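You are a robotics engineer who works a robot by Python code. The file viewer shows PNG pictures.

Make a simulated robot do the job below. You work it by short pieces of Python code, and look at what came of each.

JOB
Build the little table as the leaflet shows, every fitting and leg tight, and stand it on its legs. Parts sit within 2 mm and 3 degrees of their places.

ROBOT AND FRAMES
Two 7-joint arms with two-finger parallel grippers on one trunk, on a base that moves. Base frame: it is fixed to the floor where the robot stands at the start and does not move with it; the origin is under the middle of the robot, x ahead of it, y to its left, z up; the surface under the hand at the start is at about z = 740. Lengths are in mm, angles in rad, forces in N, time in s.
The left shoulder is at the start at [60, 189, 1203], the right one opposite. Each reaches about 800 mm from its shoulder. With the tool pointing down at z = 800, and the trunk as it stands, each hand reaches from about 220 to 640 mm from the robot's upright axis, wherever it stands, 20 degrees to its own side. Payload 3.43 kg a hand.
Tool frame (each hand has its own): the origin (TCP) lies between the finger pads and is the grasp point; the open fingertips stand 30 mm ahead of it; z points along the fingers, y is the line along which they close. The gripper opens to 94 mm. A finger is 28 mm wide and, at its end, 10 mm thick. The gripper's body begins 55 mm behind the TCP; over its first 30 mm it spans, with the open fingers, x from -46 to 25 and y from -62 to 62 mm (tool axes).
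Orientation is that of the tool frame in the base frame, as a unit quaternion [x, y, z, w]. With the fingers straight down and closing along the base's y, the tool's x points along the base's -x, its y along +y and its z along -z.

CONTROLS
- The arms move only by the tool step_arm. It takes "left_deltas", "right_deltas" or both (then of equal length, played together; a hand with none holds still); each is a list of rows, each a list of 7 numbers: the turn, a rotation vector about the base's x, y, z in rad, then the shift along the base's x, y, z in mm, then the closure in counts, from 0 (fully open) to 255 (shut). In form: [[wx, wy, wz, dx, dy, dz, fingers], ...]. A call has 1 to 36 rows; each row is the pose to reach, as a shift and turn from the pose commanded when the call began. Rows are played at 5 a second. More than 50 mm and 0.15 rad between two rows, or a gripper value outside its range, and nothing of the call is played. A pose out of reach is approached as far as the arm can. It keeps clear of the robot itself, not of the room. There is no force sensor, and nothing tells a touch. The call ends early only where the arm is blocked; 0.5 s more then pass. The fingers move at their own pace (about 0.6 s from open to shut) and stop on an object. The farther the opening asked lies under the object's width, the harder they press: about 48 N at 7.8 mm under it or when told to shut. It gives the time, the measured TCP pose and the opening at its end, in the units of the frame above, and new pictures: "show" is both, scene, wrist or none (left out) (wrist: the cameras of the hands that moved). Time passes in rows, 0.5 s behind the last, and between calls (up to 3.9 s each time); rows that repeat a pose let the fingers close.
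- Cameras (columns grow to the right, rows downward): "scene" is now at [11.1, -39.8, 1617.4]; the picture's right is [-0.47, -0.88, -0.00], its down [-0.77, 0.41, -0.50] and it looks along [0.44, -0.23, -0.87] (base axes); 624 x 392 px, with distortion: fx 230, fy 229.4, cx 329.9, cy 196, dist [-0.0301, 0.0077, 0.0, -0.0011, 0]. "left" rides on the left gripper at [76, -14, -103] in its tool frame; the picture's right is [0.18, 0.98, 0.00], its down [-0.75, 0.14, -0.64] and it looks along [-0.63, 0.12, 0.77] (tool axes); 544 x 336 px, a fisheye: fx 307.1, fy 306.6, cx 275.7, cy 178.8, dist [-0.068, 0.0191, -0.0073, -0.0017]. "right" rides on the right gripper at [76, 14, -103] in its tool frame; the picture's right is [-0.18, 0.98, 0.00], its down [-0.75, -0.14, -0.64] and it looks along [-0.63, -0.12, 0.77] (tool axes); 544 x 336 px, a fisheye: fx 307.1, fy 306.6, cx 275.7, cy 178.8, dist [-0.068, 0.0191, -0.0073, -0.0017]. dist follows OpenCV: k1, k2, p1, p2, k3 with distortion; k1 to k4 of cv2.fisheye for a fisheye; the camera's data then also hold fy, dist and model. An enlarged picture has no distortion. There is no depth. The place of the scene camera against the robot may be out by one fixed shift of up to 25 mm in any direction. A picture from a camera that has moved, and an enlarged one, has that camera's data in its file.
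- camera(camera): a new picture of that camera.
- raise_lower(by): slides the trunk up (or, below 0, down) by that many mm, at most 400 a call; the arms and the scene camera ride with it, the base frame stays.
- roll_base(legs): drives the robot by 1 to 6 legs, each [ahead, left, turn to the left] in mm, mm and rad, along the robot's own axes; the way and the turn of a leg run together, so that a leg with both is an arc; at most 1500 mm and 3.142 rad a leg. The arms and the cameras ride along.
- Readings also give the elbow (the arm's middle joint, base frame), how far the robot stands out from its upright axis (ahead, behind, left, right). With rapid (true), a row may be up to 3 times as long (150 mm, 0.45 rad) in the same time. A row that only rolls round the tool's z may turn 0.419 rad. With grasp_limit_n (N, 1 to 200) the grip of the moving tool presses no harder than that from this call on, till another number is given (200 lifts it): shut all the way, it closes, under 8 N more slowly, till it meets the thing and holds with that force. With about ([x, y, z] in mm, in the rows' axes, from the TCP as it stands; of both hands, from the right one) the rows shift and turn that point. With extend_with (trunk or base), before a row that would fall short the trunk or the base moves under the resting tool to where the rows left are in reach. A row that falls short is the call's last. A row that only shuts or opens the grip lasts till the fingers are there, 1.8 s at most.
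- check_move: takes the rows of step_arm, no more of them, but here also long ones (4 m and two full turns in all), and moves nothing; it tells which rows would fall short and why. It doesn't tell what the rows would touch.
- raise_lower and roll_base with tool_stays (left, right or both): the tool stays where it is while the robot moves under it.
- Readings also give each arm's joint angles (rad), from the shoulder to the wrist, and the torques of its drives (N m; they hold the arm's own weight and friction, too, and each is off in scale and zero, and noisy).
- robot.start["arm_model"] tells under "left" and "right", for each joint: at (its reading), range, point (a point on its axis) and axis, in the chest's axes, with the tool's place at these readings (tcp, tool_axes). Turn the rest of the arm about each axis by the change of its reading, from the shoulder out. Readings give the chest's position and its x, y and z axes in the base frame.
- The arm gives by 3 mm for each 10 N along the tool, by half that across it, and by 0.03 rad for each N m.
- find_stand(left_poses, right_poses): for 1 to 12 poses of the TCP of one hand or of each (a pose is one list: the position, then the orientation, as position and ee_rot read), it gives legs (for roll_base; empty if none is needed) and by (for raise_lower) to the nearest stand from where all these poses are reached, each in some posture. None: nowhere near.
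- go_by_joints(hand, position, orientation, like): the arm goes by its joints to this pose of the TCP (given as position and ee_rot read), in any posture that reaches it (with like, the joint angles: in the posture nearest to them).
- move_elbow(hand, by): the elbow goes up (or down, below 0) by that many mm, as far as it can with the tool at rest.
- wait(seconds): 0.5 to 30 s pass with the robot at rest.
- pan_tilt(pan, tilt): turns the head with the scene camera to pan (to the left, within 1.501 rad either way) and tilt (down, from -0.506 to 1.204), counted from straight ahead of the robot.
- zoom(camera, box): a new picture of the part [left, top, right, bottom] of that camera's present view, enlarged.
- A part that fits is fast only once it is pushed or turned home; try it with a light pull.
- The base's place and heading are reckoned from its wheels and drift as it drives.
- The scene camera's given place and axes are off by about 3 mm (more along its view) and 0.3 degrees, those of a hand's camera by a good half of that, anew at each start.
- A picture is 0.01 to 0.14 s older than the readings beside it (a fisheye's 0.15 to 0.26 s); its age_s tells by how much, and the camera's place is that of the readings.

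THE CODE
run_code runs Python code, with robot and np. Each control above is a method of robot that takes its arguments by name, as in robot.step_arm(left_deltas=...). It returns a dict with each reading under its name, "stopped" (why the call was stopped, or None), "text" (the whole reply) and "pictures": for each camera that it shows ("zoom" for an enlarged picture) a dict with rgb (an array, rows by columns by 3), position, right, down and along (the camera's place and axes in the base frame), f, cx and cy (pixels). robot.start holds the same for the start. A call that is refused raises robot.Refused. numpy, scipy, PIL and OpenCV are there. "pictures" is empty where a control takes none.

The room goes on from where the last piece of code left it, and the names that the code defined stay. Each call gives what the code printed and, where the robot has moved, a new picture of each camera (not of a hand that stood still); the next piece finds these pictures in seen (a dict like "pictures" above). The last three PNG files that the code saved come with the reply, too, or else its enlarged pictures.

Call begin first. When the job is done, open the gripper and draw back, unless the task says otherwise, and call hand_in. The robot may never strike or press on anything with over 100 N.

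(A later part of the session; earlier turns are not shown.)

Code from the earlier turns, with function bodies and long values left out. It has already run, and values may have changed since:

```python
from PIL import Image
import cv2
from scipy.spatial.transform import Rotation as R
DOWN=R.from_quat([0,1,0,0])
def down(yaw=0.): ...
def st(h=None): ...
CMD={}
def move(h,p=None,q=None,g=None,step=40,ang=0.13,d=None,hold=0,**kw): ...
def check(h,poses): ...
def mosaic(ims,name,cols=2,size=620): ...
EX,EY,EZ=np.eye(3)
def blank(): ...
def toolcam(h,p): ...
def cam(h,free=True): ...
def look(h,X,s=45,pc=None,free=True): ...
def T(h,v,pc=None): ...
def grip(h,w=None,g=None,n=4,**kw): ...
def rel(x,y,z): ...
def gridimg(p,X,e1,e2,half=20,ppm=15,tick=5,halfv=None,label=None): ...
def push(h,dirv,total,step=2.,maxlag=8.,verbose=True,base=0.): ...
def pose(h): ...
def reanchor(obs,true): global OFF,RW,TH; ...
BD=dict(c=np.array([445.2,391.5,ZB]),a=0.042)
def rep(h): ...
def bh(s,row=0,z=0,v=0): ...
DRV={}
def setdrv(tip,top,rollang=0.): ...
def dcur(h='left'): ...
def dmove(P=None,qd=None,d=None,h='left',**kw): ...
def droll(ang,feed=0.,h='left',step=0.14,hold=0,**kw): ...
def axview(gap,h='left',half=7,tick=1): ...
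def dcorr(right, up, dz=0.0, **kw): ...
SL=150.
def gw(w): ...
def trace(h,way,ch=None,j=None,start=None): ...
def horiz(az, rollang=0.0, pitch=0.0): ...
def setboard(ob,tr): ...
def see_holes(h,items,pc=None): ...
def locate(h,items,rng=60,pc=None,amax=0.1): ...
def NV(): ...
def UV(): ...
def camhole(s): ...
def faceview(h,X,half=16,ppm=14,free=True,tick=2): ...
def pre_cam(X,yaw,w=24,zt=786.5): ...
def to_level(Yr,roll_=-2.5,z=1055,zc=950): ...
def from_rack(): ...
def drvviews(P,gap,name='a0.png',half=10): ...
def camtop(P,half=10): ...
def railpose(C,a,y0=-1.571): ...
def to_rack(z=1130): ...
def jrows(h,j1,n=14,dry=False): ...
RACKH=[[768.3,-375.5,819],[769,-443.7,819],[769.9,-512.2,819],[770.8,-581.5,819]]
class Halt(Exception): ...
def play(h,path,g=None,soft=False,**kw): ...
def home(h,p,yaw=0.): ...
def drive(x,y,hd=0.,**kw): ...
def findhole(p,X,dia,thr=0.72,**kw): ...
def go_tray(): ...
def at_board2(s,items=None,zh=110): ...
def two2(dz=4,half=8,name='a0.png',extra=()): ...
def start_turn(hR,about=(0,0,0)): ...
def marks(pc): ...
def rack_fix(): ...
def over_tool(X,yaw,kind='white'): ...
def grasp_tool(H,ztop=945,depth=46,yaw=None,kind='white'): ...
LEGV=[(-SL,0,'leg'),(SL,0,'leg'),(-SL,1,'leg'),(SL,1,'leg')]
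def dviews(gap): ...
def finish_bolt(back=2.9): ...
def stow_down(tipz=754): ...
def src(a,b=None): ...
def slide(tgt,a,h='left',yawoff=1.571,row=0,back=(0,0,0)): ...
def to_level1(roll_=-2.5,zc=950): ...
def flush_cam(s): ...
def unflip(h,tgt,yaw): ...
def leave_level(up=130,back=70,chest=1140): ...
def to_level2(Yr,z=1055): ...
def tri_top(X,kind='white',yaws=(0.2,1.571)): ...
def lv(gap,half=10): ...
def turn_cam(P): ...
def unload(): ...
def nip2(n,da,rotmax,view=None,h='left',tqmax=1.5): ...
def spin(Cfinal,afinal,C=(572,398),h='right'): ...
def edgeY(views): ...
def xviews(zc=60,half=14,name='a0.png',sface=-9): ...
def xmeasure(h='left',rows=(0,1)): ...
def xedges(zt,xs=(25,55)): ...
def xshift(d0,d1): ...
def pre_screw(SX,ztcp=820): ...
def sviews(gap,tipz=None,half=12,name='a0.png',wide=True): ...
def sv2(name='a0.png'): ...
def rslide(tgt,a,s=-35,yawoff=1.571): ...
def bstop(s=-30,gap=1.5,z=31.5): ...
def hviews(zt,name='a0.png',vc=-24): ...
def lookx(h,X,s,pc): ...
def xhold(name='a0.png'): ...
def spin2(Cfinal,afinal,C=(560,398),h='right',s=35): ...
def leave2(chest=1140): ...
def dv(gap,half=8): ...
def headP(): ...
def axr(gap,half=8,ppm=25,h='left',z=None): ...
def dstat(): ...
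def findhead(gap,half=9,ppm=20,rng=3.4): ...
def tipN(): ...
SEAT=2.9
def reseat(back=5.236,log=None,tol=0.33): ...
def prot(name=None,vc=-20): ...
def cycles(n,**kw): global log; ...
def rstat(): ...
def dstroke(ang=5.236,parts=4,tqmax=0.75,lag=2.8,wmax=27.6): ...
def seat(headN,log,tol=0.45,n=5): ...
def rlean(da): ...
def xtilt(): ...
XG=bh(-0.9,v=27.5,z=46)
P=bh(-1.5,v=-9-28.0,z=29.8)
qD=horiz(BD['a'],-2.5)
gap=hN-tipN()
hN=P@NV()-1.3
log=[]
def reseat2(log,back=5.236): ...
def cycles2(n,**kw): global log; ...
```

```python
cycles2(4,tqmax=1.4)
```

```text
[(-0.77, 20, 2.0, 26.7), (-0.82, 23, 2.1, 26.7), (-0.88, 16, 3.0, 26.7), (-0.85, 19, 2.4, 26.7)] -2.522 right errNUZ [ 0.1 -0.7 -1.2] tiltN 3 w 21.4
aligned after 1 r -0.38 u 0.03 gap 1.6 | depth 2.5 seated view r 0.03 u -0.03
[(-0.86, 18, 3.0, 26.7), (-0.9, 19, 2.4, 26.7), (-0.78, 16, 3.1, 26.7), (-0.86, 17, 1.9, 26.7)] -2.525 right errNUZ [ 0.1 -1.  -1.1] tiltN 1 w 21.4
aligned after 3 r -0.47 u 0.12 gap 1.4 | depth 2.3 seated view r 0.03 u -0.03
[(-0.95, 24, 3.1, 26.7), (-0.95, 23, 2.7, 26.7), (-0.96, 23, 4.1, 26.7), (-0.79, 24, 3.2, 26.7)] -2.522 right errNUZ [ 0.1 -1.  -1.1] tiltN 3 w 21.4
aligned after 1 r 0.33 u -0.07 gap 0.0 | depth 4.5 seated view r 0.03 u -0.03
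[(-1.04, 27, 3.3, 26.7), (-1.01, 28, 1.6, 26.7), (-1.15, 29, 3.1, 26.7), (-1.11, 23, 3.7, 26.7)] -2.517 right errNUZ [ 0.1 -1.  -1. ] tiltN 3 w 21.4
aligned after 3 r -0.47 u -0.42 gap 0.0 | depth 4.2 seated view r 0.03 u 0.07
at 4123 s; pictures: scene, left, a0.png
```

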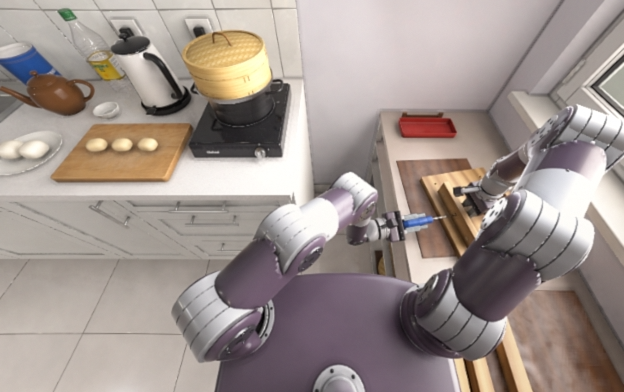

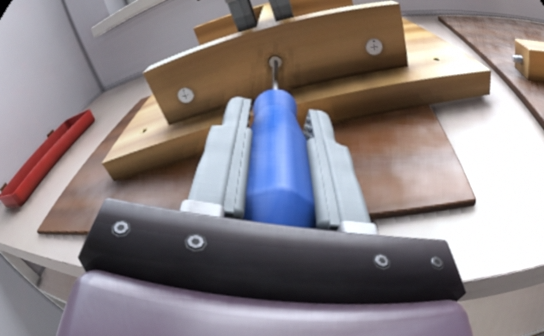

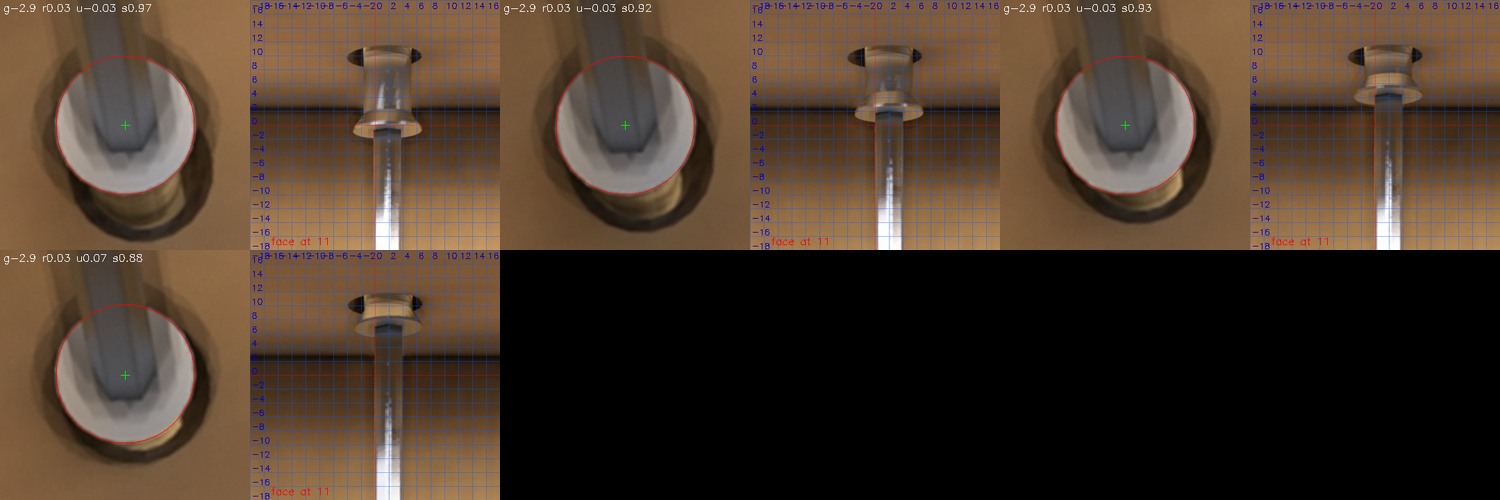

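```python
cycles2(1,tqmax=1.5,parts=7)
ims=[]; dmove(d=NV()*float(np.clip(3.2-dstat()['lag'],-1.5,1.5)))
for i in range(45):
    s_=dstat(); a_=0.19 if (s_['rot']<41 and s_['tq']>-1.5) else 0.04
    droll(a_,a_*0.48,hold=2); s_=dstat(); print(i,s_,rstat()[-18:])
    if s_['tq']<-2.7 or s_['w']>28.3 or s_['rot']>75 or s_['j7']<-2.8: break
Image.fromarray(xtilt()).save('a1.png')
```

```text
[(-1.02, 34, 2.7, 26.7), (-1.09, 33, 3.6, 26.7), (-1.14, 33, 3.6, 26.7), (-1.1, 29, 3.7, 26.7), (-1.23, 34, 2.9, 26.7), (-1.21, 25, 2.3, 26.7), (-1.1, 24, 2.3, 26.7)] -2.517 right errNUZ [ 0.1 -1.1 -1. ] tiltN 5 w 21.4
aligned after 3 r -0.07 u 0.23 gap 0.3 | depth 1.1 seated view r -0.03 u 0.12
0 {'tq': -0.92, 'rot': 20, 'lag': 3.5, 'w': 26.7, 'j7': 2.562, 'rw': 21.4}  ] tiltN -4 w 21.4
1 {'tq': -1.19, 'rot': 20, 'lag': 1.5, 'w': 26.7, 'j7': 2.372, 'rw': 21.4} .9] tiltN 0 w 21.4
2 {'tq': -1.03, 'rot': 17, 'lag': 2.7, 'w': 26.7, 'j7': 2.178, 'rw': 21.4} . ] tiltN 0 w 21.4
3 {'tq': -1.2, 'rot': 20, 'lag': 2.7, 'w': 26.7, 'j7': 1.986, 'rw': 21.4} .9] tiltN 1 w 21.4
4 {'tq': -1.16, 'rot': 17, 'lag': 2.1, 'w': 26.7, 'j7': 1.798, 'rw': 21.4} . ] tiltN 1 w 21.4
5 {'tq': -1.24, 'rot': 19, 'lag': 2.1, 'w': 26.7, 'j7': 1.609, 'rw': 21.4} .9] tiltN 1 w 21.4
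6 {'tq': -1.19, 'rot': 18, 'lag': 1.9, 'w': 26.7, 'j7': 1.421, 'rw': 21.4} .9] tiltN 1 w 21.4
7 {'tq': -1.19, 'rot': 16, 'lag': 2.4, 'w': 26.7, 'j7': 1.227, 'rw': 21.4} .9] tiltN 1 w 21.4
8 {'tq': -1.23, 'rot': 20, 'lag': 2.3, 'w': 26.7, 'j7': 1.042, 'rw': 21.4} .9] tiltN 0 w 21.4
9 {'tq': -1.32, 'rot': 23, 'lag': 2.4, 'w': 26.7, 'j7': 0.859, 'rw': 21.4} .9] tiltN 1 w 21.4
10 {'tq': -1.34, 'rot': 22, 'lag': 2.4, 'w': 26.7, 'j7': 0.668, 'rw': 21.4} .9] tiltN 1 w 21.4
11 {'tq': -1.54, 'rot': 30, 'lag': 2.4, 'w': 26.7, 'j7': 0.487, 'rw': 21.4} .9] tiltN 3 w 21.4
12 {'tq': -1.76, 'rot': 33, 'lag': 2.4, 'w': 26.7, 'j7': 0.449, 'rw': 21.4} .9] tiltN 2 w 21.4
13 {'tq': -1.63, 'rot': 36, 'lag': 1.8, 'w': 26.7, 'j7': 0.412, 'rw': 21.4} .9] tiltN 1 w 21.4
14 {'tq': -1.75, 'rot': 36, 'lag': 1.8, 'w': 26.7, 'j7': 0.372, 'rw': 21.4} .9] tiltN 1 w 21.4
15 {'tq': -1.8, 'rot': 32, 'lag': 2.5, 'w': 26.7, 'j7': 0.33, 'rw': 21.4} .9] tiltN 1 w 21.4
16 {'tq': -1.86, 'rot': 40, 'lag': 2.5, 'w': 26.7, 'j7': 0.295, 'rw': 21.4} .9] tiltN 1 w 21.4
17 {'tq': -1.59, 'rot': 40, 'lag': 2.5, 'w': 26.7, 'j7': 0.255, 'rw': 21.4} . ] tiltN 5 w 21.4
18 {'tq': -1.87, 'rot': 39, 'lag': 2.5, 'w': 26.7, 'j7': 0.218, 'rw': 21.8} . ] tiltN 5 w 21.8
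19 {'tq': -1.75, 'rot': 36, 'lag': 2.6, 'w': 26.8, 'j7': 0.175, 'rw': 21.9} . ] tiltN 5 w 21.9
20 {'tq': -1.82, 'rot': 39, 'lag': 2.6, 'w': 26.8, 'j7': 0.138, 'rw': 21.9} . ] tiltN 5 w 21.9
21 {'tq': -1.83, 'rot': 38, 'lag': 2.6, 'w': 26.8, 'j7': 0.098, 'rw': 21.9} . ] tiltN 5 w 21.9
22 {'tq': -2.02, 'rot': 43, 'lag': 2.6, 'w': 26.8, 'j7': 0.061, 'rw': 21.9} . ] tiltN 5 w 21.9
23 {'tq': -1.97, 'rot': 44, 'lag': 2.6, 'w': 26.8, 'j7': 0.023, 'rw': 21.9} . ] tiltN 7 w 21.9
24 {'tq': -1.85, 'rot': 46, 'lag': 2.6, 'w': 26.8, 'j7': -0.014, 'rw': 21.9} . ] tiltN 5 w 21.9
25 {'tq': -1.79, 'rot': 45, 'lag': 2.5, 'w': 27.1, 'j7': -0.054, 'rw': 21.9} . ] tiltN 7 w 21.9
26 {'tq': -1.93, 'rot': 50, 'lag': 2.5, 'w': 27.1, 'j7': -0.091, 'rw': 21.9} . ] tiltN 7 w 21.9
27 {'tq': -1.94, 'rot': 43, 'lag': 2.6, 'w': 27.1, 'j7': -0.134, 'rw': 21.9} . ] tiltN 7 w 21.9
28 {'tq': -2.03, 'rot': 48, 'lag': 2.5, 'w': 27.1, 'j7': -0.171, 'rw': 21.9} . ] tiltN 7 w 21.9
29 {'tq': -2.21, 'rot': 49, 'lag': 2.6, 'w': 27.1, 'j7': -0.209, 'rw': 21.9} . ] tiltN 9 w 21.9
30 {'tq': -2.07, 'rot': 47, 'lag': 2.6, 'w': 27.2, 'j7': -0.25, 'rw': 21.9} . ] tiltN 9 w 21.9
31 {'tq': -2.18, 'rot': 50, 'lag': 2.6, 'w': 27.2, 'j7': -0.288, 'rw': 21.9} . ] tiltN 9 w 21.9
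32 {'tq': -2.33, 'rot': 51, 'lag': 2.5, 'w': 27.2, 'j7': -0.325, 'rw': 21.9} . ] tiltN 7 w 21.9
33 {'tq': -2.35, 'rot': 51, 'lag': 2.6, 'w': 27.3, 'j7': -0.365, 'rw': 21.9}  ] tiltN 11 w 21.9
34 {'tq': -1.89, 'rot': 55, 'lag': 2.5, 'w': 27.1, 'j7': -0.403, 'rw': 21.9} . ] tiltN 9 w 21.9
35 {'tq': -2.47, 'rot': 59, 'lag': 2.6, 'w': 27.1, 'j7': -0.436, 'rw': 21.9} . ] tiltN 9 w 21.9
36 {'tq': -2.57, 'rot': 60, 'lag': 2.6, 'w': 27.1, 'j7': -0.475, 'rw': 21.9} . ] tiltN 9 w 21.9
37 {'tq': -2.62, 'rot': 56, 'lag': 2.6, 'w': 27.2, 'j7': -0.517, 'rw': 21.9} . ] tiltN 9 w 21.9
38 {'tq': -2.6, 'rot': 57, 'lag': 1.9, 'w': 27.2, 'j7': -0.557, 'rw': 21.9}  ] tiltN 11 w 21.9
39 {'tq': -2.8, 'rot': 63, 'lag': 1.8, 'w': 27.2, 'j7': -0.59, 'rw': 21.9}  ] tiltN 10 w 21.9
at 4180 s; pictures: scene, left, a0.png, a1.png
```

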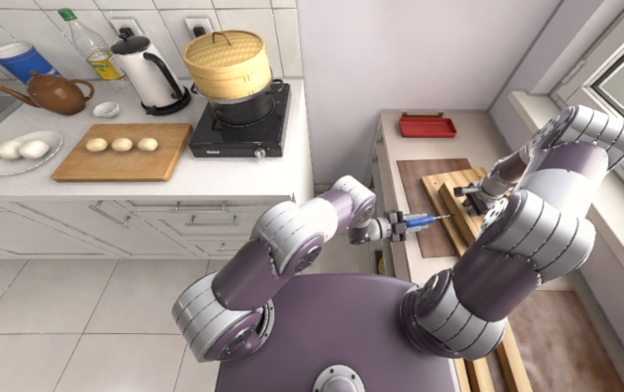

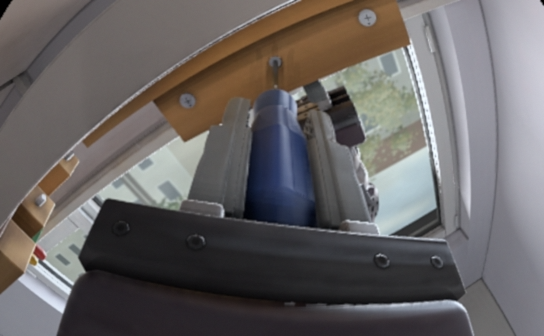

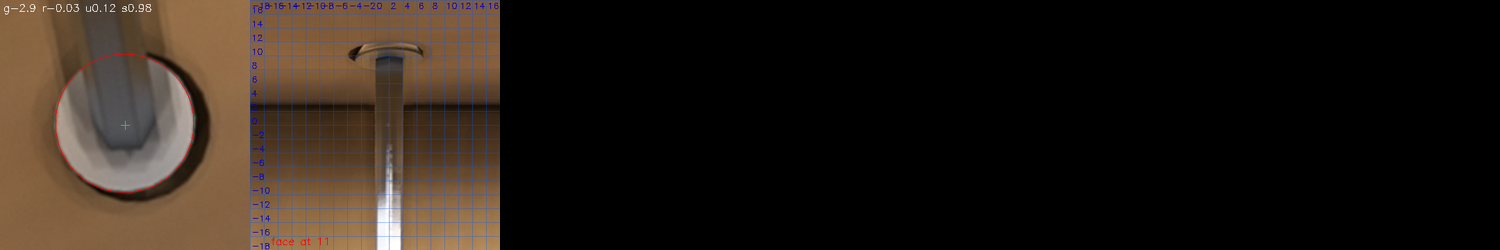

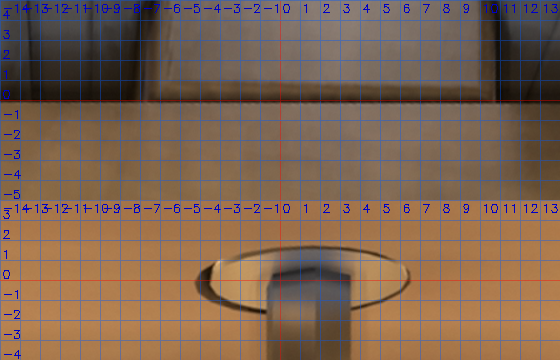

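```python
droll(-0.09,hold=1); print(dstat(),rstat())
dmove(d=-NV()*12,step=4); dmove(d=-NV()*25,step=12); droll(1.9,step=0.2,hold=4)
a,z=faceview('left',bh(0,v=-9,z=30),half=12,ppm=18,free=False); Image.fromarray(a).save('a1.png')
grip('right',42); move('right',d=NV()*5+[0,0,80],step=20)
move('right',bh(-14,v=20,z=200),down(BD['a']),g=gw(45),hold=4)
pc=cam('right'); ob,tr=see_holes('right',LEGV[:2],pc); print(np.round(np.array(ob)-np.array(tr),1))
if len(ob)>=2: setboard(ob,tr)
xmeasure('right')
```

```text
{'tq': -0.54, 'rot': -3, 'lag': 2.7, 'w': 27.3, 'j7': -0.567, 'rw': 21.9} right errNUZ [-0.1 -0.9 -1. ] tiltN 11 w 21.9
[[ 0.6 -0.1  0. ]
 [ 1.  -0.8  0. ]]
board [529.8 305.9 771.2] 0.191 res 0.4
at 4190 s; pictures: scene, right, left, a1.png, a0.png
```

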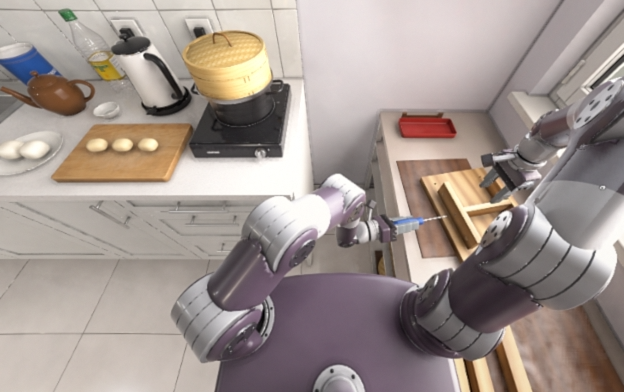

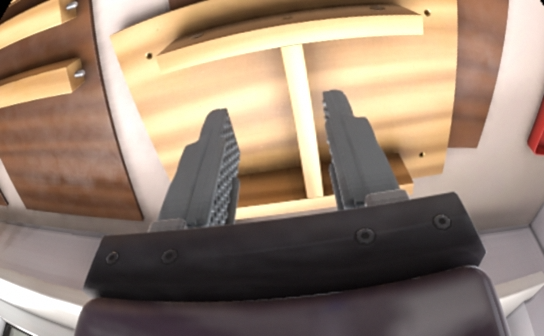

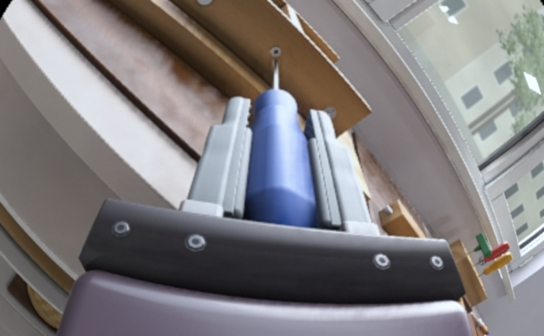

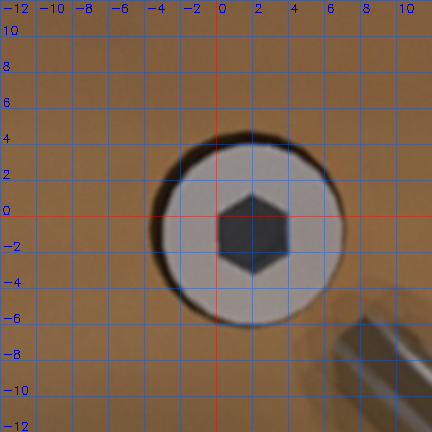

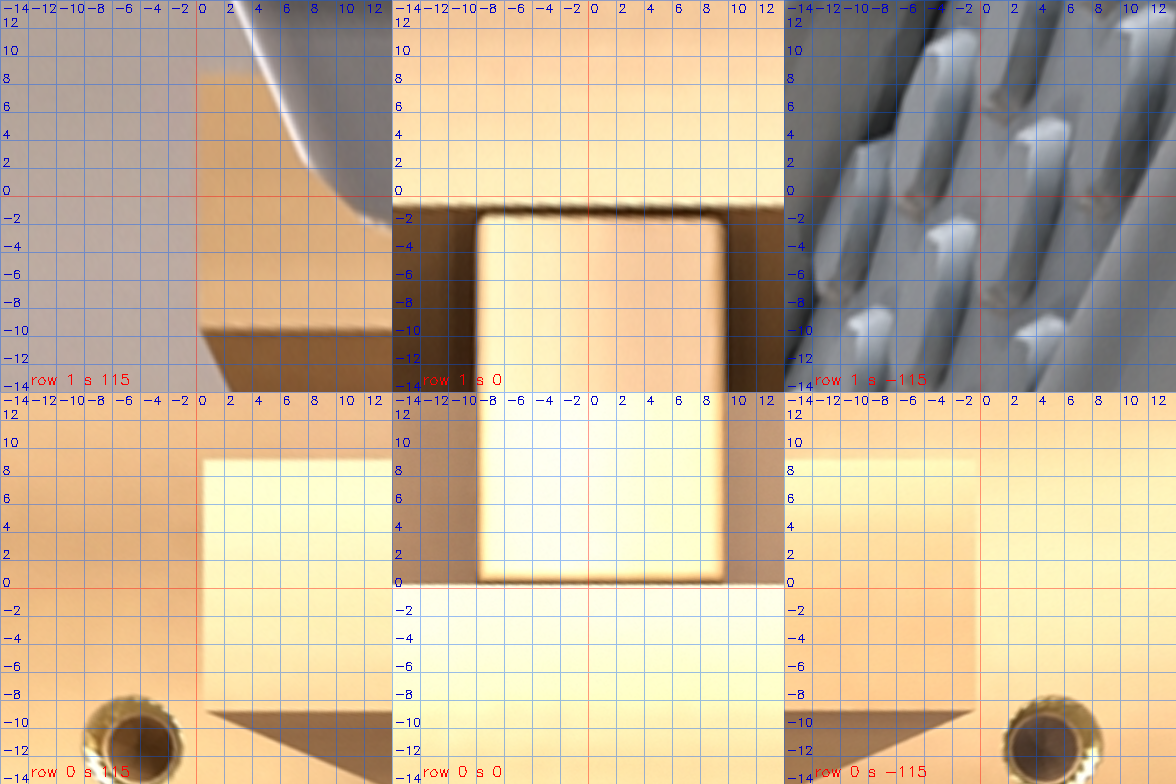

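```python
move('left',[300,250,880],horiz(0.25,-2.5)); move('left',[235,205,915],horiz(0.3,-2.5))
rslide([445,345],-0.01)
move('right',bh(-25,v=-10,z=170),down(0.05),g=0,hold=3)
pc=cam('right'); ob,tr=see_holes('right',LEGV[:2],pc); print(np.round(np.array(ob)-np.array(tr),1))
if len(ob)>=2: setboard(ob,tr)
blank()
leave2(chest=1240); st()
```

```text
width 22.1
p [536.5 269.4 825.8] err [ 0.1 -2.2  0.6] rot(tool) [-2. -1. -3.] j7 -0.887 tq7 -0.1 w 22.1
p [445.8 308.7 824.6] err [ 1.2 -1.3 -0.6] rot(tool) [-4.  3.  4.] j7 -0.408 tq7 -0.46 w 22.1
[[0.8 2.5 0. ]
 [2.6 1.8 0. ]]
board [447.9 345.8 771.2] -0.0162 res 0.33
refused it found no way there; nothing moved
every row is in reach [[-22.0, 67.0, 1064.0], [-76.0, 108.0, 1073.0], [-140.0, 136.0, 1088.0], [-212.0, 148.0, 1110.0], [-285.0, 141.0, 1139.0]]
[0.304, 0.23, 0.38, 2.1, -0.009, -0.461, -0.297]
left p [ 413.8 -140.4 1091.1] x [-0.999, -0.04, 0.002] z [-0.002, 0.006, -1.0] grip 27.2 j [0.035, 0.333, 0.243, 2.002, -0.007, 0.565, -0.037]
right p [ 240.1 -767.6 1105.4] x [-0.729, 0.684, -0.001] z [-0.0, -0.002, -1.0] grip 0.0 j [1.031, 0.045, 0.382, 2.21, 0.0, 0.499, -0.23]
base [22.211, -360.895, 0.047] chest z 1241.8 out [448.0, 265.0, 263.0, 472.0] t 4232.3 stopped None
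at 4232 s; pictures: scene, right, left, n.png
```

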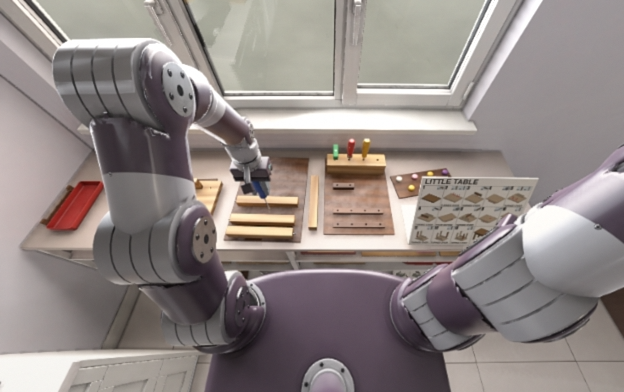

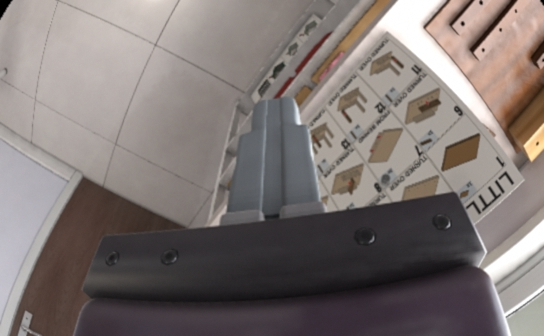

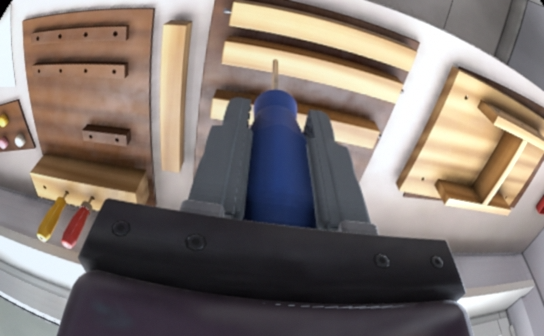

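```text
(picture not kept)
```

```python
to_rack(1130)
move('left',[700,-500,1105],down(1.571),hold=3); st('left')
pc=cam('left'); X=np.array([769,-510,819.]); z=look('left',X,110,pc)
im=gridimg(z,X,-EY,EX,80,6,10,halfv=50,label='right=-Y, down=+X')
Image.fromarray(np.hstack([im,cv2.resize(axview(0,half=8,tick=1),(600,600))])).save('g.png')
```

```text
left p [ 701.2 -499.7 1105.4] x [0.002, -1.0, -0.003] z [-0.001, 0.003, -1.0] grip 27.2 j [1.421, 0.506, 0.188, 1.676, -0.002, 0.771, 1.724]
at 4248 s; pictures: scene, right, left, g.png
```

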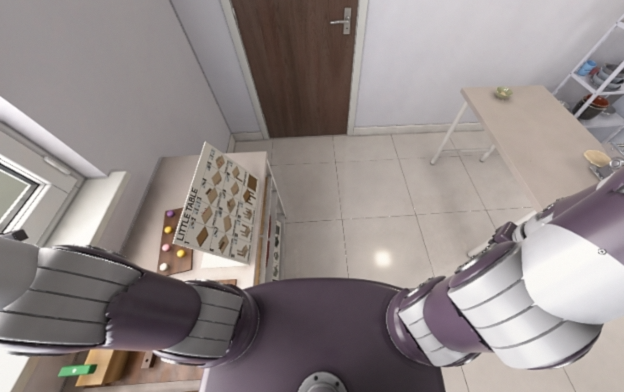

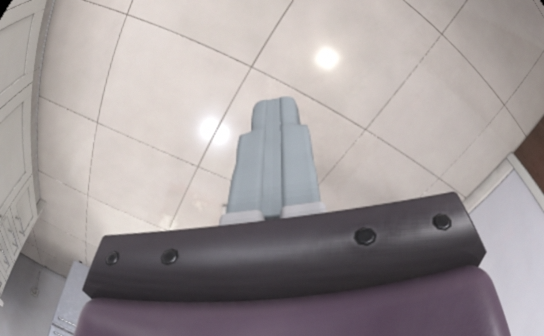

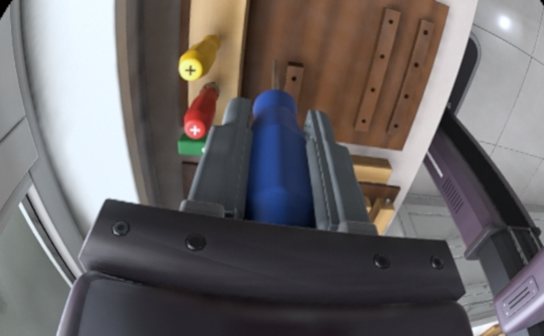

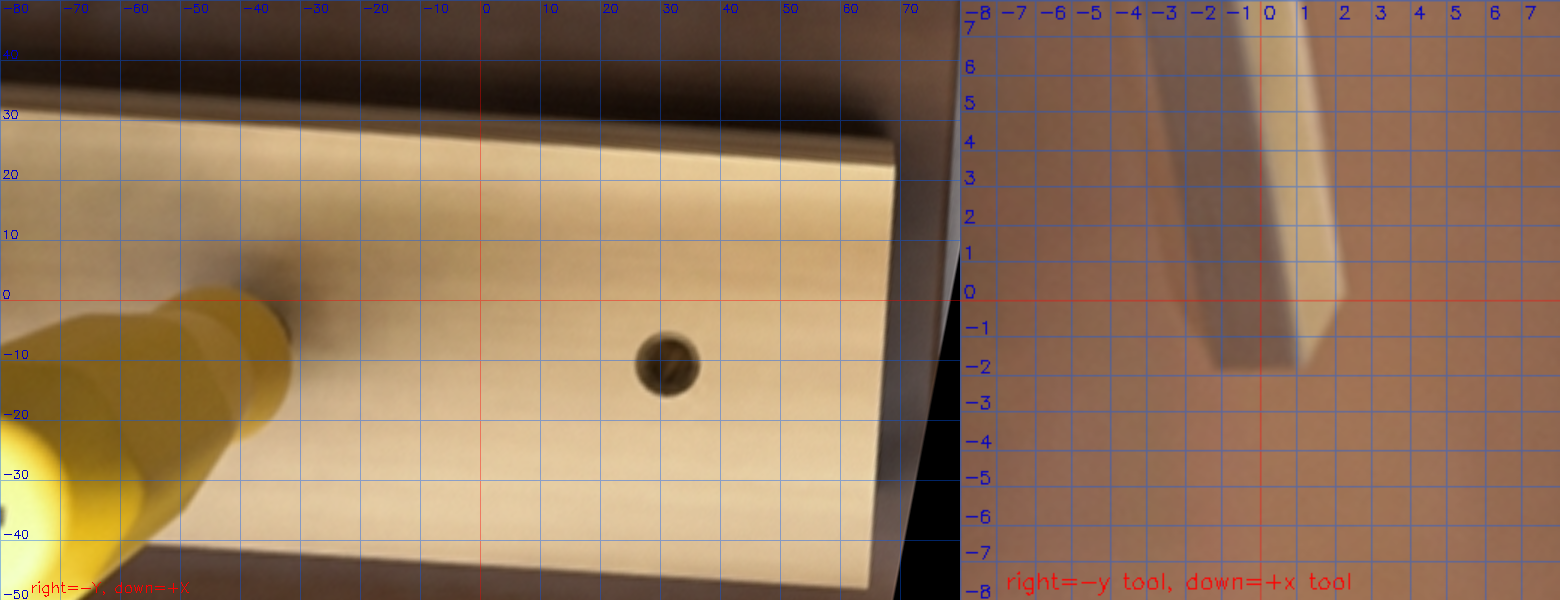

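```python
o1=np.array([779.7,-541.2]); reanchor([o1,o1+np.array([-0.063,1])*206/np.hypot(1,0.063)],[RACKH[3][:2],RACKH[0][:2]])
H=np.array(RACKH[3],float); qd=down(1.571)
dmove([715,H[1],965],qd); dmove([H[0],H[1],950]); dmove(H+[0,0,50],step=25); dmove(H+[0,0,12],step=12,hold=3); rep('left')
p,q=pose('left'); gap=(p+q.apply(DRV['tip']))[2]-819; print(gap)
Image.fromarray(np.hstack([axview(gap,half=12,tick=2),axview(0,half=12,tick=2)])).save('g.png')
```

```text
reanchor: angle -0.0508 shift [ -3.7 -40.1] res 0.01 base [ 100.3  -386.09   -1.62]
p [ 771.3 -580.6  973. ] err [0.4 0.7 0.7] rot(tool) [-3. -1.  0.] j7 1.819 tq7 0.0 w 27.1
12.701017765769393
at 4253 s; pictures: scene, left, g.png
```

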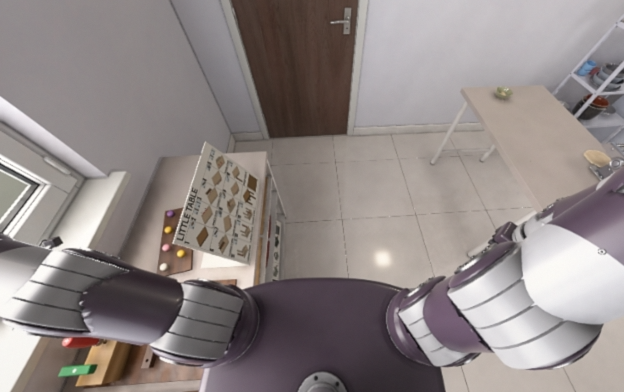

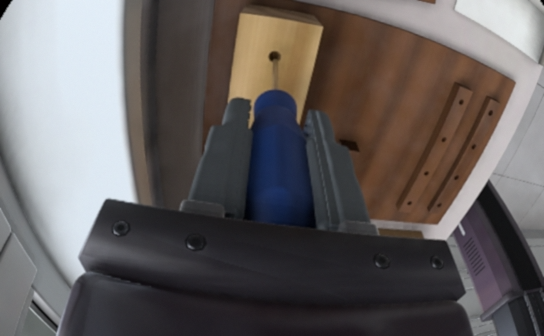

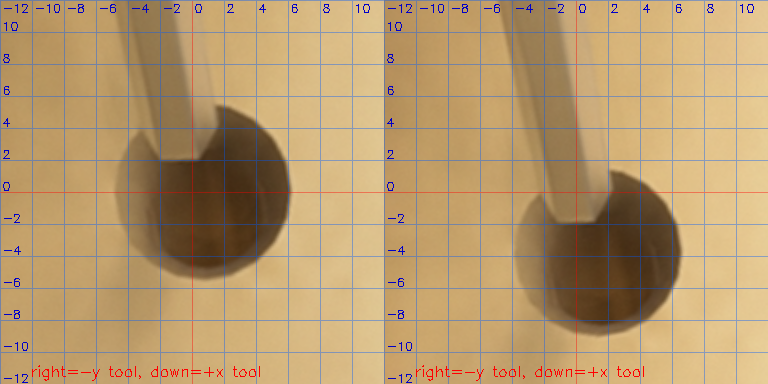

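```python
dcorr(0.5,0,0)
l=push('left',[0,0,-1],30,step=5,maxlag=4.5,verbose=False); print(np.round(l,1))
if l[-1]>4.5: raise Halt('no entry')
dmove([*dcur()[0][:2],754+9],step=8)
l=push('left',[0,0,-1],18,step=2,maxlag=3.5,verbose=False); p,q=pose('left'); tz=(p+q.apply(DRV['tip']))[2]; print(np.round(l,1),tz)
if l[-1]<3.5 or abs(tz-754)>3: raise Halt('bottom?')
move('left',d=[0,0,2.5]); grip('left',48,n=5); move('left',d=[0,0,110],step=15)
move('left',[750,-520,1070],down(0.8),g=0); move('left',[725,-460,1085],down(0),hold=3)
pc=cam('left'); Image.fromarray(gridimg(pc,[768,-470,920],-EY,-EX,170,3,20,halfv=90)).save('a0.png')
```

```text
[ 0.1 -0.4  0.1  0.3  0.4  0.9]
[-0.4  1.   0.2  1.9  3.9] 756.9007195271524
at 4269 s; pictures: scene, left, a0.png
```

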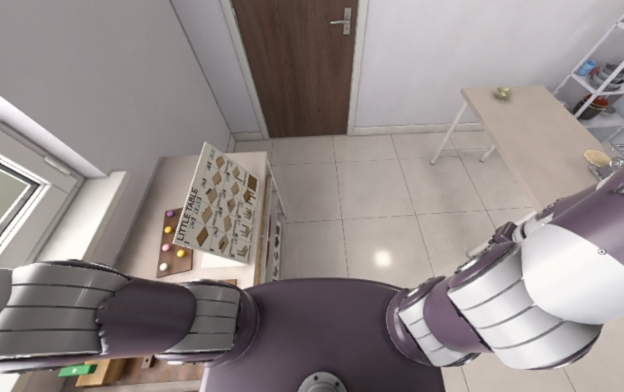

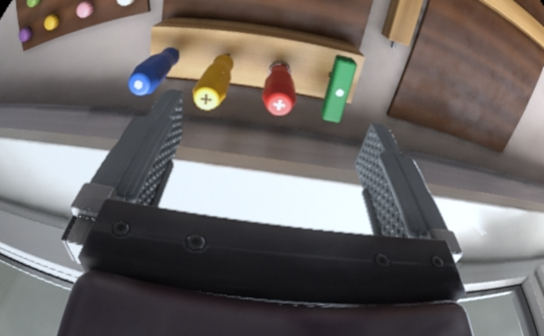

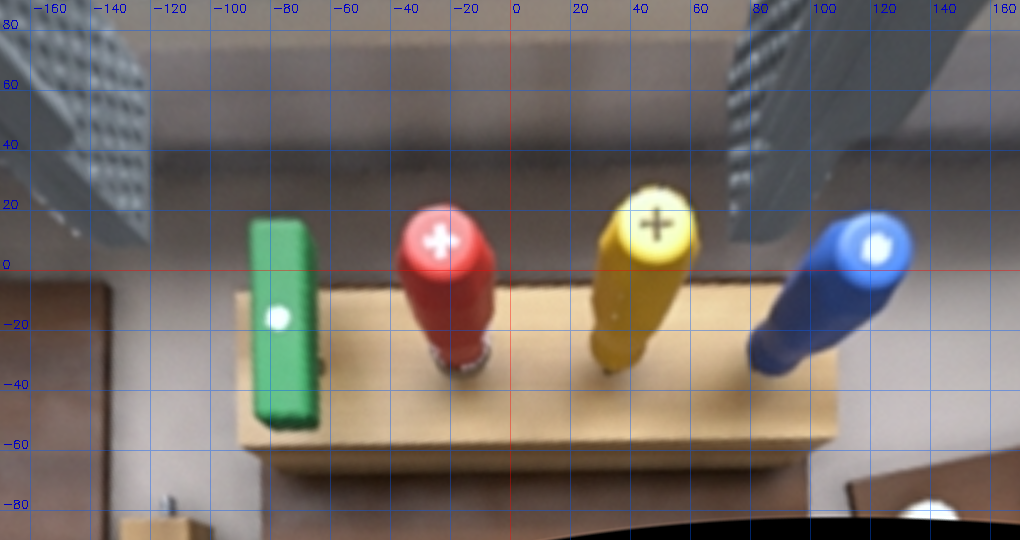

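```python
from_rack()
drive(80,-10,0)
move('left',[470,340,1000],down(0),g=0,hold=3)
pc=cam('left'); ob,tr=locate('left',[LEGV[0],LEGV[1],LEGV[3]],rng=70,amax=0.12,pc=pc); print(np.round(np.array(ob)-np.array(tr),1))
Image.fromarray(gridimg(pc,bh(0,0.5),-UV(),-NV(),240,2.3,20,halfv=180)).save('a0.png'); st()
```

```text
coarse 105 -0.036 [ 24.5 -20.5   0. ] 3 fine
[[ 18.7 -19.1   0. ]
 [ 25.8 -19.5   0. ]
 [ 25.5 -24.1   0. ]]
left p [471.9 339.  999.3] x [-1.0, 0.001, -0.004] z [0.004, 0.001, -1.0] grip 94.0 j [0.443, 0.513, 0.457, 1.773, 0.002, 0.393, -0.45]
right p [ 281.3 -424.3 1104.4] x [-0.7, 0.714, -0.004] z [0.001, -0.004, -1.0] grip 0.0 j [1.031, 0.044, 0.387, 2.208, -0.002, 0.499, -0.229]
base [84.114, -8.091, 0.004] chest z 1241.8 out [444.0, 263.0, 408.0, 471.0] t 4288.7 stopped None
at 4289 s; pictures: scene, right, left, n.png, a0.png
```

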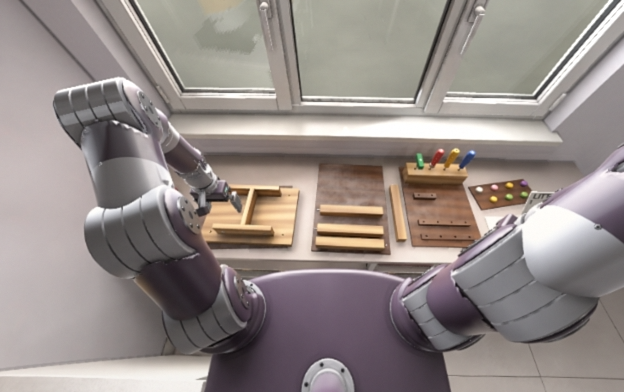

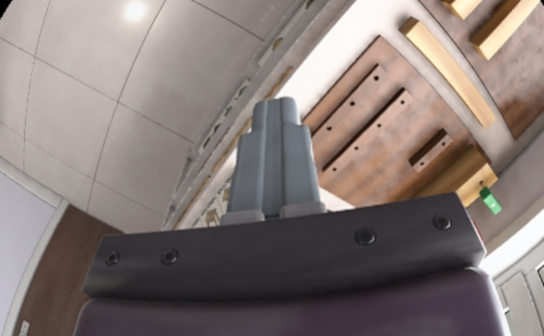

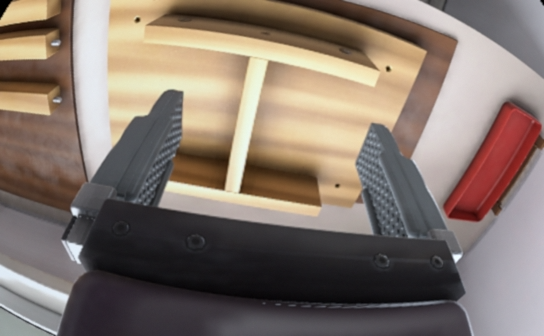

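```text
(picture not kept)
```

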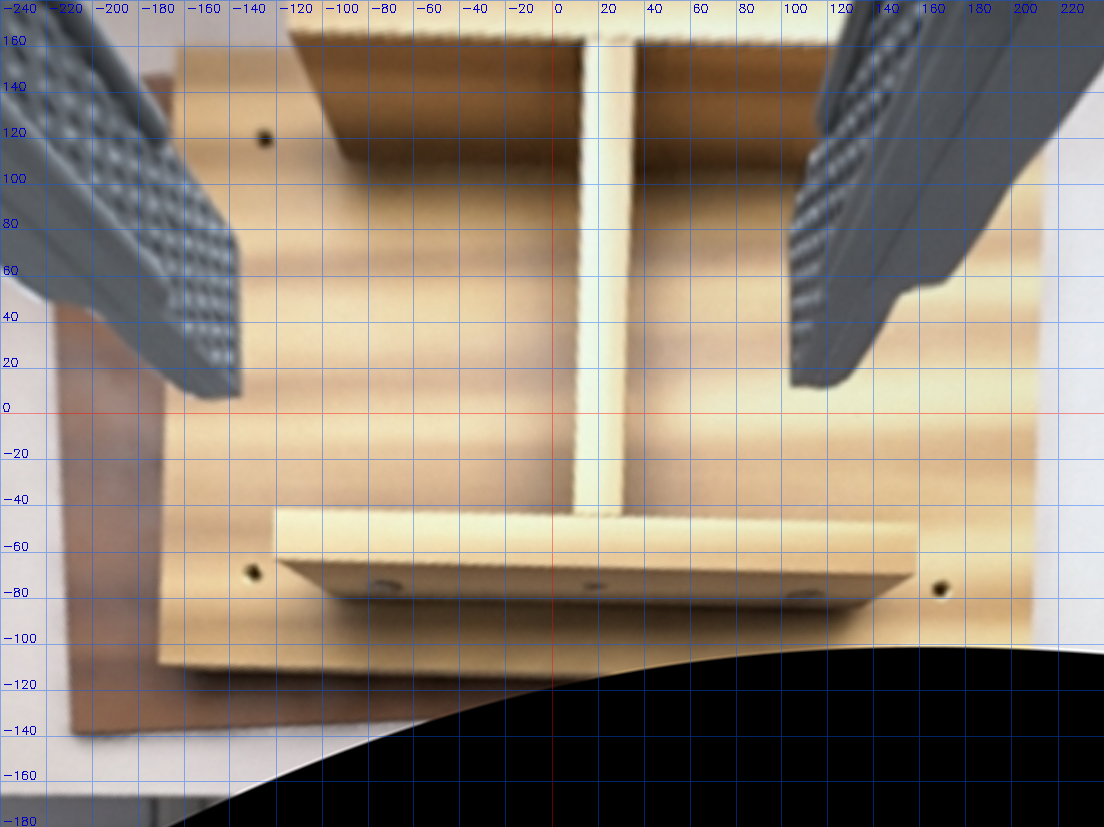

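```python
setboard(ob,tr)
move('left',[400,400,1080],down(0),g=gw(60))
move('right',rel(300,-330,1050),down(0)); move('right',[470,-110,1010],down(0),g=0,hold=3)
pc=cam('right'); Image.fromarray(gridimg(pc,[530,-130,783],-EY,-EX,230,2.6,20,halfv=150)).save('a0.png'); st()
```

```text
board [470.  326.5 771.2] -0.0402 res 0.18
left p [ 401.7  400.3 1081.9] x [-1.0, 0.0, -0.004] z [0.004, 0.001, -1.0] grip 59.9 j [0.695, 0.265, 0.398, 1.927, 0.003, 0.548, -0.702]
right p [ 470.9 -111.7 1010.9] x [-1.0, 0.003, -0.002] z [0.002, 0.0, -1.0] grip 93.7 j [-0.246, 0.426, 0.476, 1.887, 0.005, 0.349, 0.246]
base [84.114, -8.091, 0.004] chest z 1241.8 out [437.0, 263.0, 460.0, 267.0] t 4294.7 stopped None
at 4295 s; pictures: scene, right, left, a0.png
```

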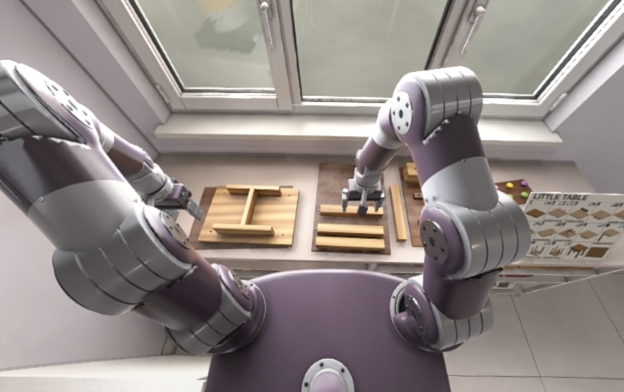

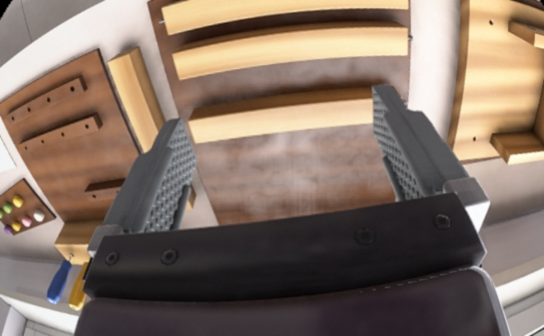

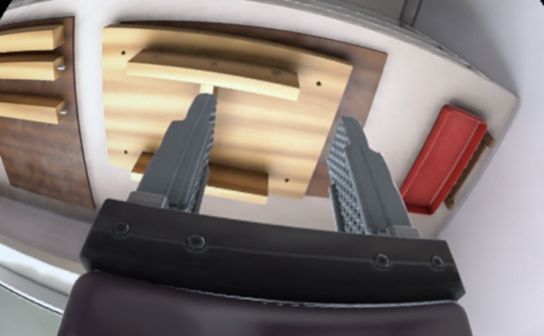

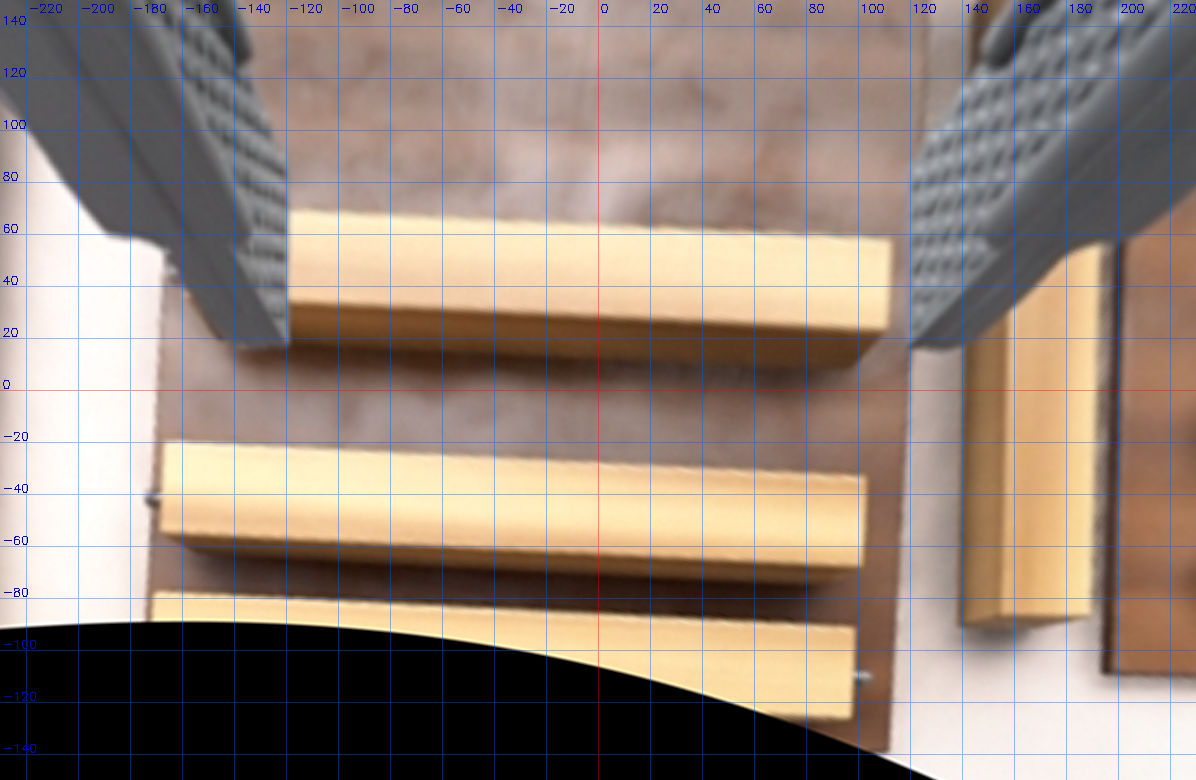

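```python
qR45=R.from_euler('x',0.785)*down(1.571); qL45=R.from_euler('x',-0.785)*down(0)
RH=np.array([480,-20,945.]); LT=RH+qR45.apply([-135,0,24]); print(LT)
print(check('right',[([576,-107,789],down(-1.618)),([540,-107,960],down(-1.618)),([500,-80,960],down(0)),([500,-80,960],down(1.571)),(RH,qR45)][:3]))
trace('right',[([500,-80,960],down(1.571)),(RH,qR45)])
print(check('right',[([500,-80,960],down(1.571)),(RH,qR45)]))
print(check('left',[([480,230,1100],down(0)),(LT-qL45.apply([0,0,70]),qL45),(LT-qL45.apply([0,0,6]),qL45),(bh(-SL,0,z=330),down(0)),(bh(-SL,1,z=310),down(0))]))
def pre_leg(C,ang,w=50):
    q=down(ang); move('right',[C[0],C[1],860],q,g=gw(w),hold=3)
    pc=cam('right'); tp,tq=pc['tool']; ex,ey=tq.apply(EX),tq.apply(EY); ex[2]=ey[2]=0
    return gridimg(pc,[tp[0],tp[1],C[2]]+ex*0,-ey,ex,45,6,5,halfv=75,label='right=-y tool, down=+x')
LC=np.array([576.7,-107,783.]); LA=-0.047-1.571
Image.fromarray(pre_leg(LC,LA)).save('a0.png'); rep('right')
```

```text
[ 479.97   92.46 1023.44]
every row is in reach
[500 -80 960] [-0.3   0.64  0.47  1.69  0.01  0.34 -1.27] err 0.0 wrist [ 500.  -80. 1165.] elbow [ 384. -116. 1409.]
[480. -20. 945.] [-0.08  0.43  1.24  1.15  1.34  0.81 -2.7 ] err 0.0 wrist [ 480. -165. 1090.] elbow [ 363. -174. 1336.]
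every row is in reach
every row is in reach
p [ 577.6 -107.5  860.7] err [ 0.9 -0.5  0.7] rot(tool) [0. 0. 1.] j7 1.819 tq7 -0.11 w 50.1
at 4298 s; pictures: scene, right, a0.png
```

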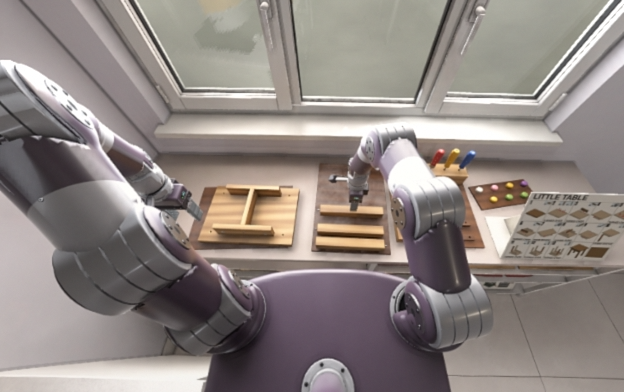

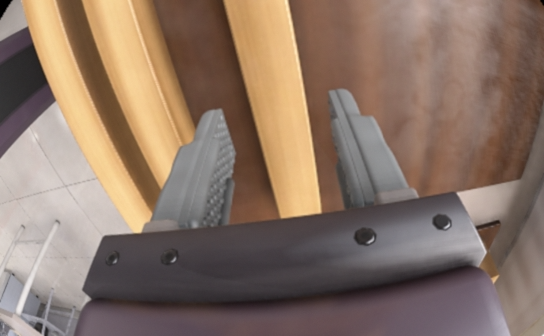

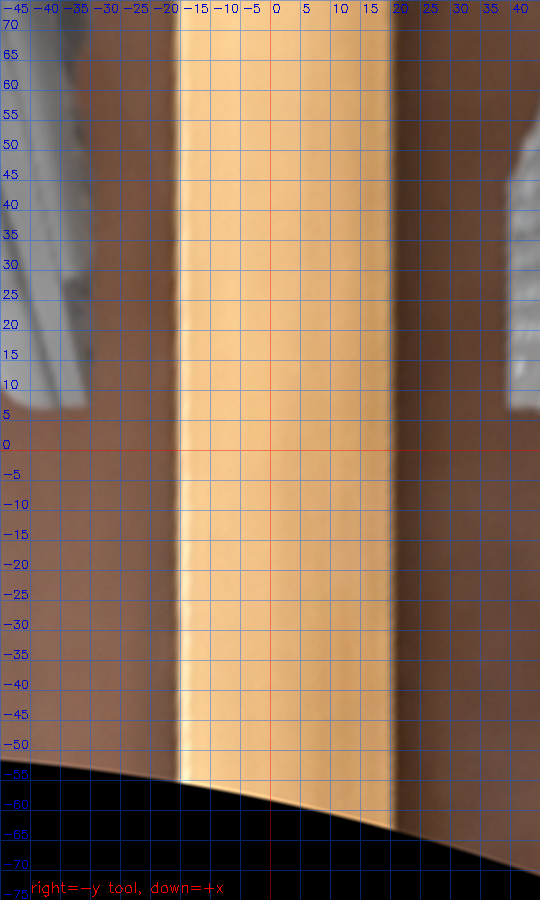

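```python
def take_leg(dy,ztop=783):
    move('right',d=CMD['right'][1].apply([0,-dy,0])); move('right',d=[0,0,ztop+36-CMD['right'][0][2]],step=20,hold=1)
    l=push('right',[0,0,-1],30,step=7.5,maxlag=3.2,verbose=False); print(np.round(l,1))
    if l[-1]>3.2: raise Halt('contact')
    w=grip('right',g=255,n=6); rep('right')
    if not 34<w<37.5: raise Halt('grip')
    move('right',d=[0,0,20],step=8); move('right',d=[0,0,960-CMD['right'][0][2]])
def present():
    yaw=(CMD['right'][1]*DOWN.inv()).as_rotvec()[2]
    if yaw<0: move('right',[500,-80,960],down(0))
    move('right',[500,-80,960],down(1.571)); move('right',RH,qR45,hold=2); st('right')
    move('left',[480,250,1120],down(0),g=gw(56)); move('left',LT-qL45.apply([0,0,60]),qL45,hold=4); st('left')
    z=toolcam('left',look('left',T('left',[0,0,60]),90)); return gridimg(z,[0,0,60],-EY,EX,36,7,4,label='right=-y tool, down=+x')
take_leg(2.3); Image.fromarray(present()).save('a0.png')
```

```text
[-1.  -0.4 -0.3 -1.3]
p [ 575.2 -107.8  790.9] err [ 0.7 -0.9  1.9] rot(tool) [1. 3. 1.] j7 1.81 tq7 -0.17 w 35.5
right p [480.7 -21.2 943.5] x [-0.006, -0.709, -0.705] z [0.0, 0.705, -0.709] grip 35.5 j [-0.087, 0.518, 1.061, 1.312, 1.414, 0.791, -2.784]
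left p [ 479.3  133.1 1064.3] x [-1.0, -0.003, -0.003] z [0.004, -0.706, -0.709] grip 55.9 j [0.272, 0.417, 0.546, 1.789, 0.993, 0.946, -1.108]
at 4318 s; pictures: scene, right, left, a0.png
```

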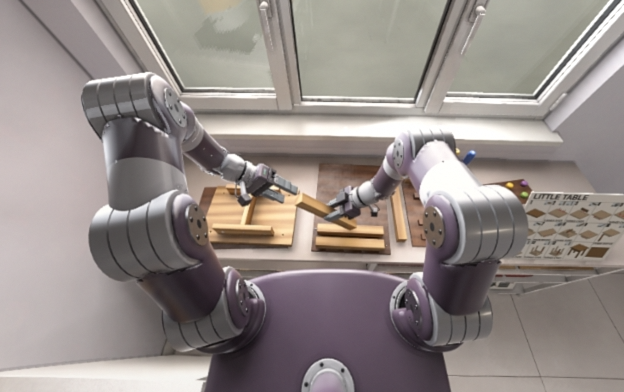

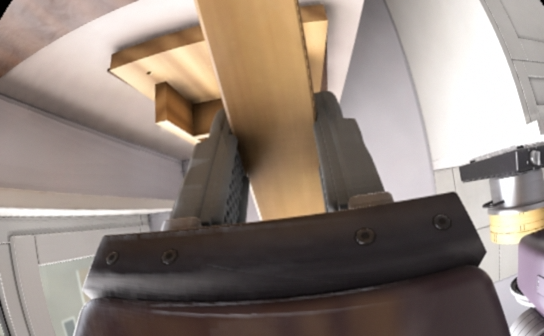

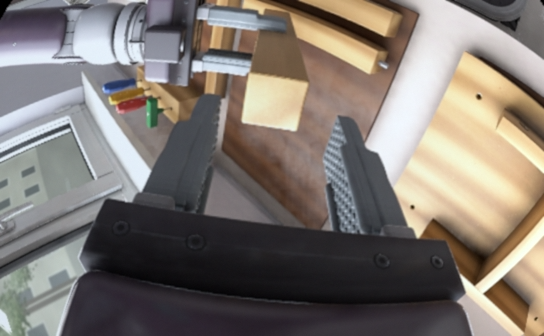

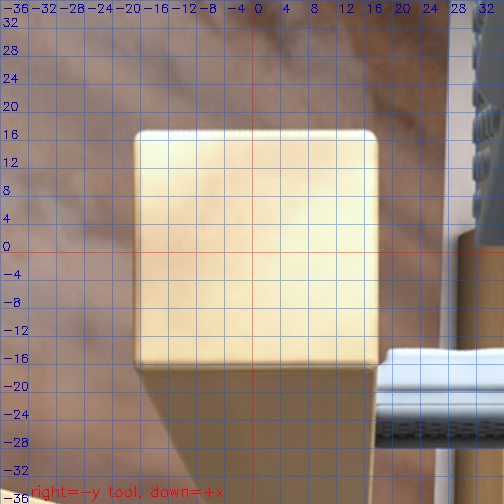

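```python
move('left',d=qL45.apply([-0.6,-0.6,50]),step=12,hold=4); rep('left')
def topface(zt,half=30):
    z=toolcam('left',look('left',T('left',[0,0,zt]),130,free=False)); return gridimg(z,[0,0,zt],-EY,EX,half,9,2,label='right=-y tool, down=+x')
Image.fromarray(topface(10)).save('a0.png')
```

```text
p [ 479.7   95.9 1029.3] err [-0.9 -3.2 -1.6] rot(tool) [-1. -2.  1.] j7 -1.19 tq7 0.01 w 55.9
at 4320 s; pictures: scene, left, a0.png
```

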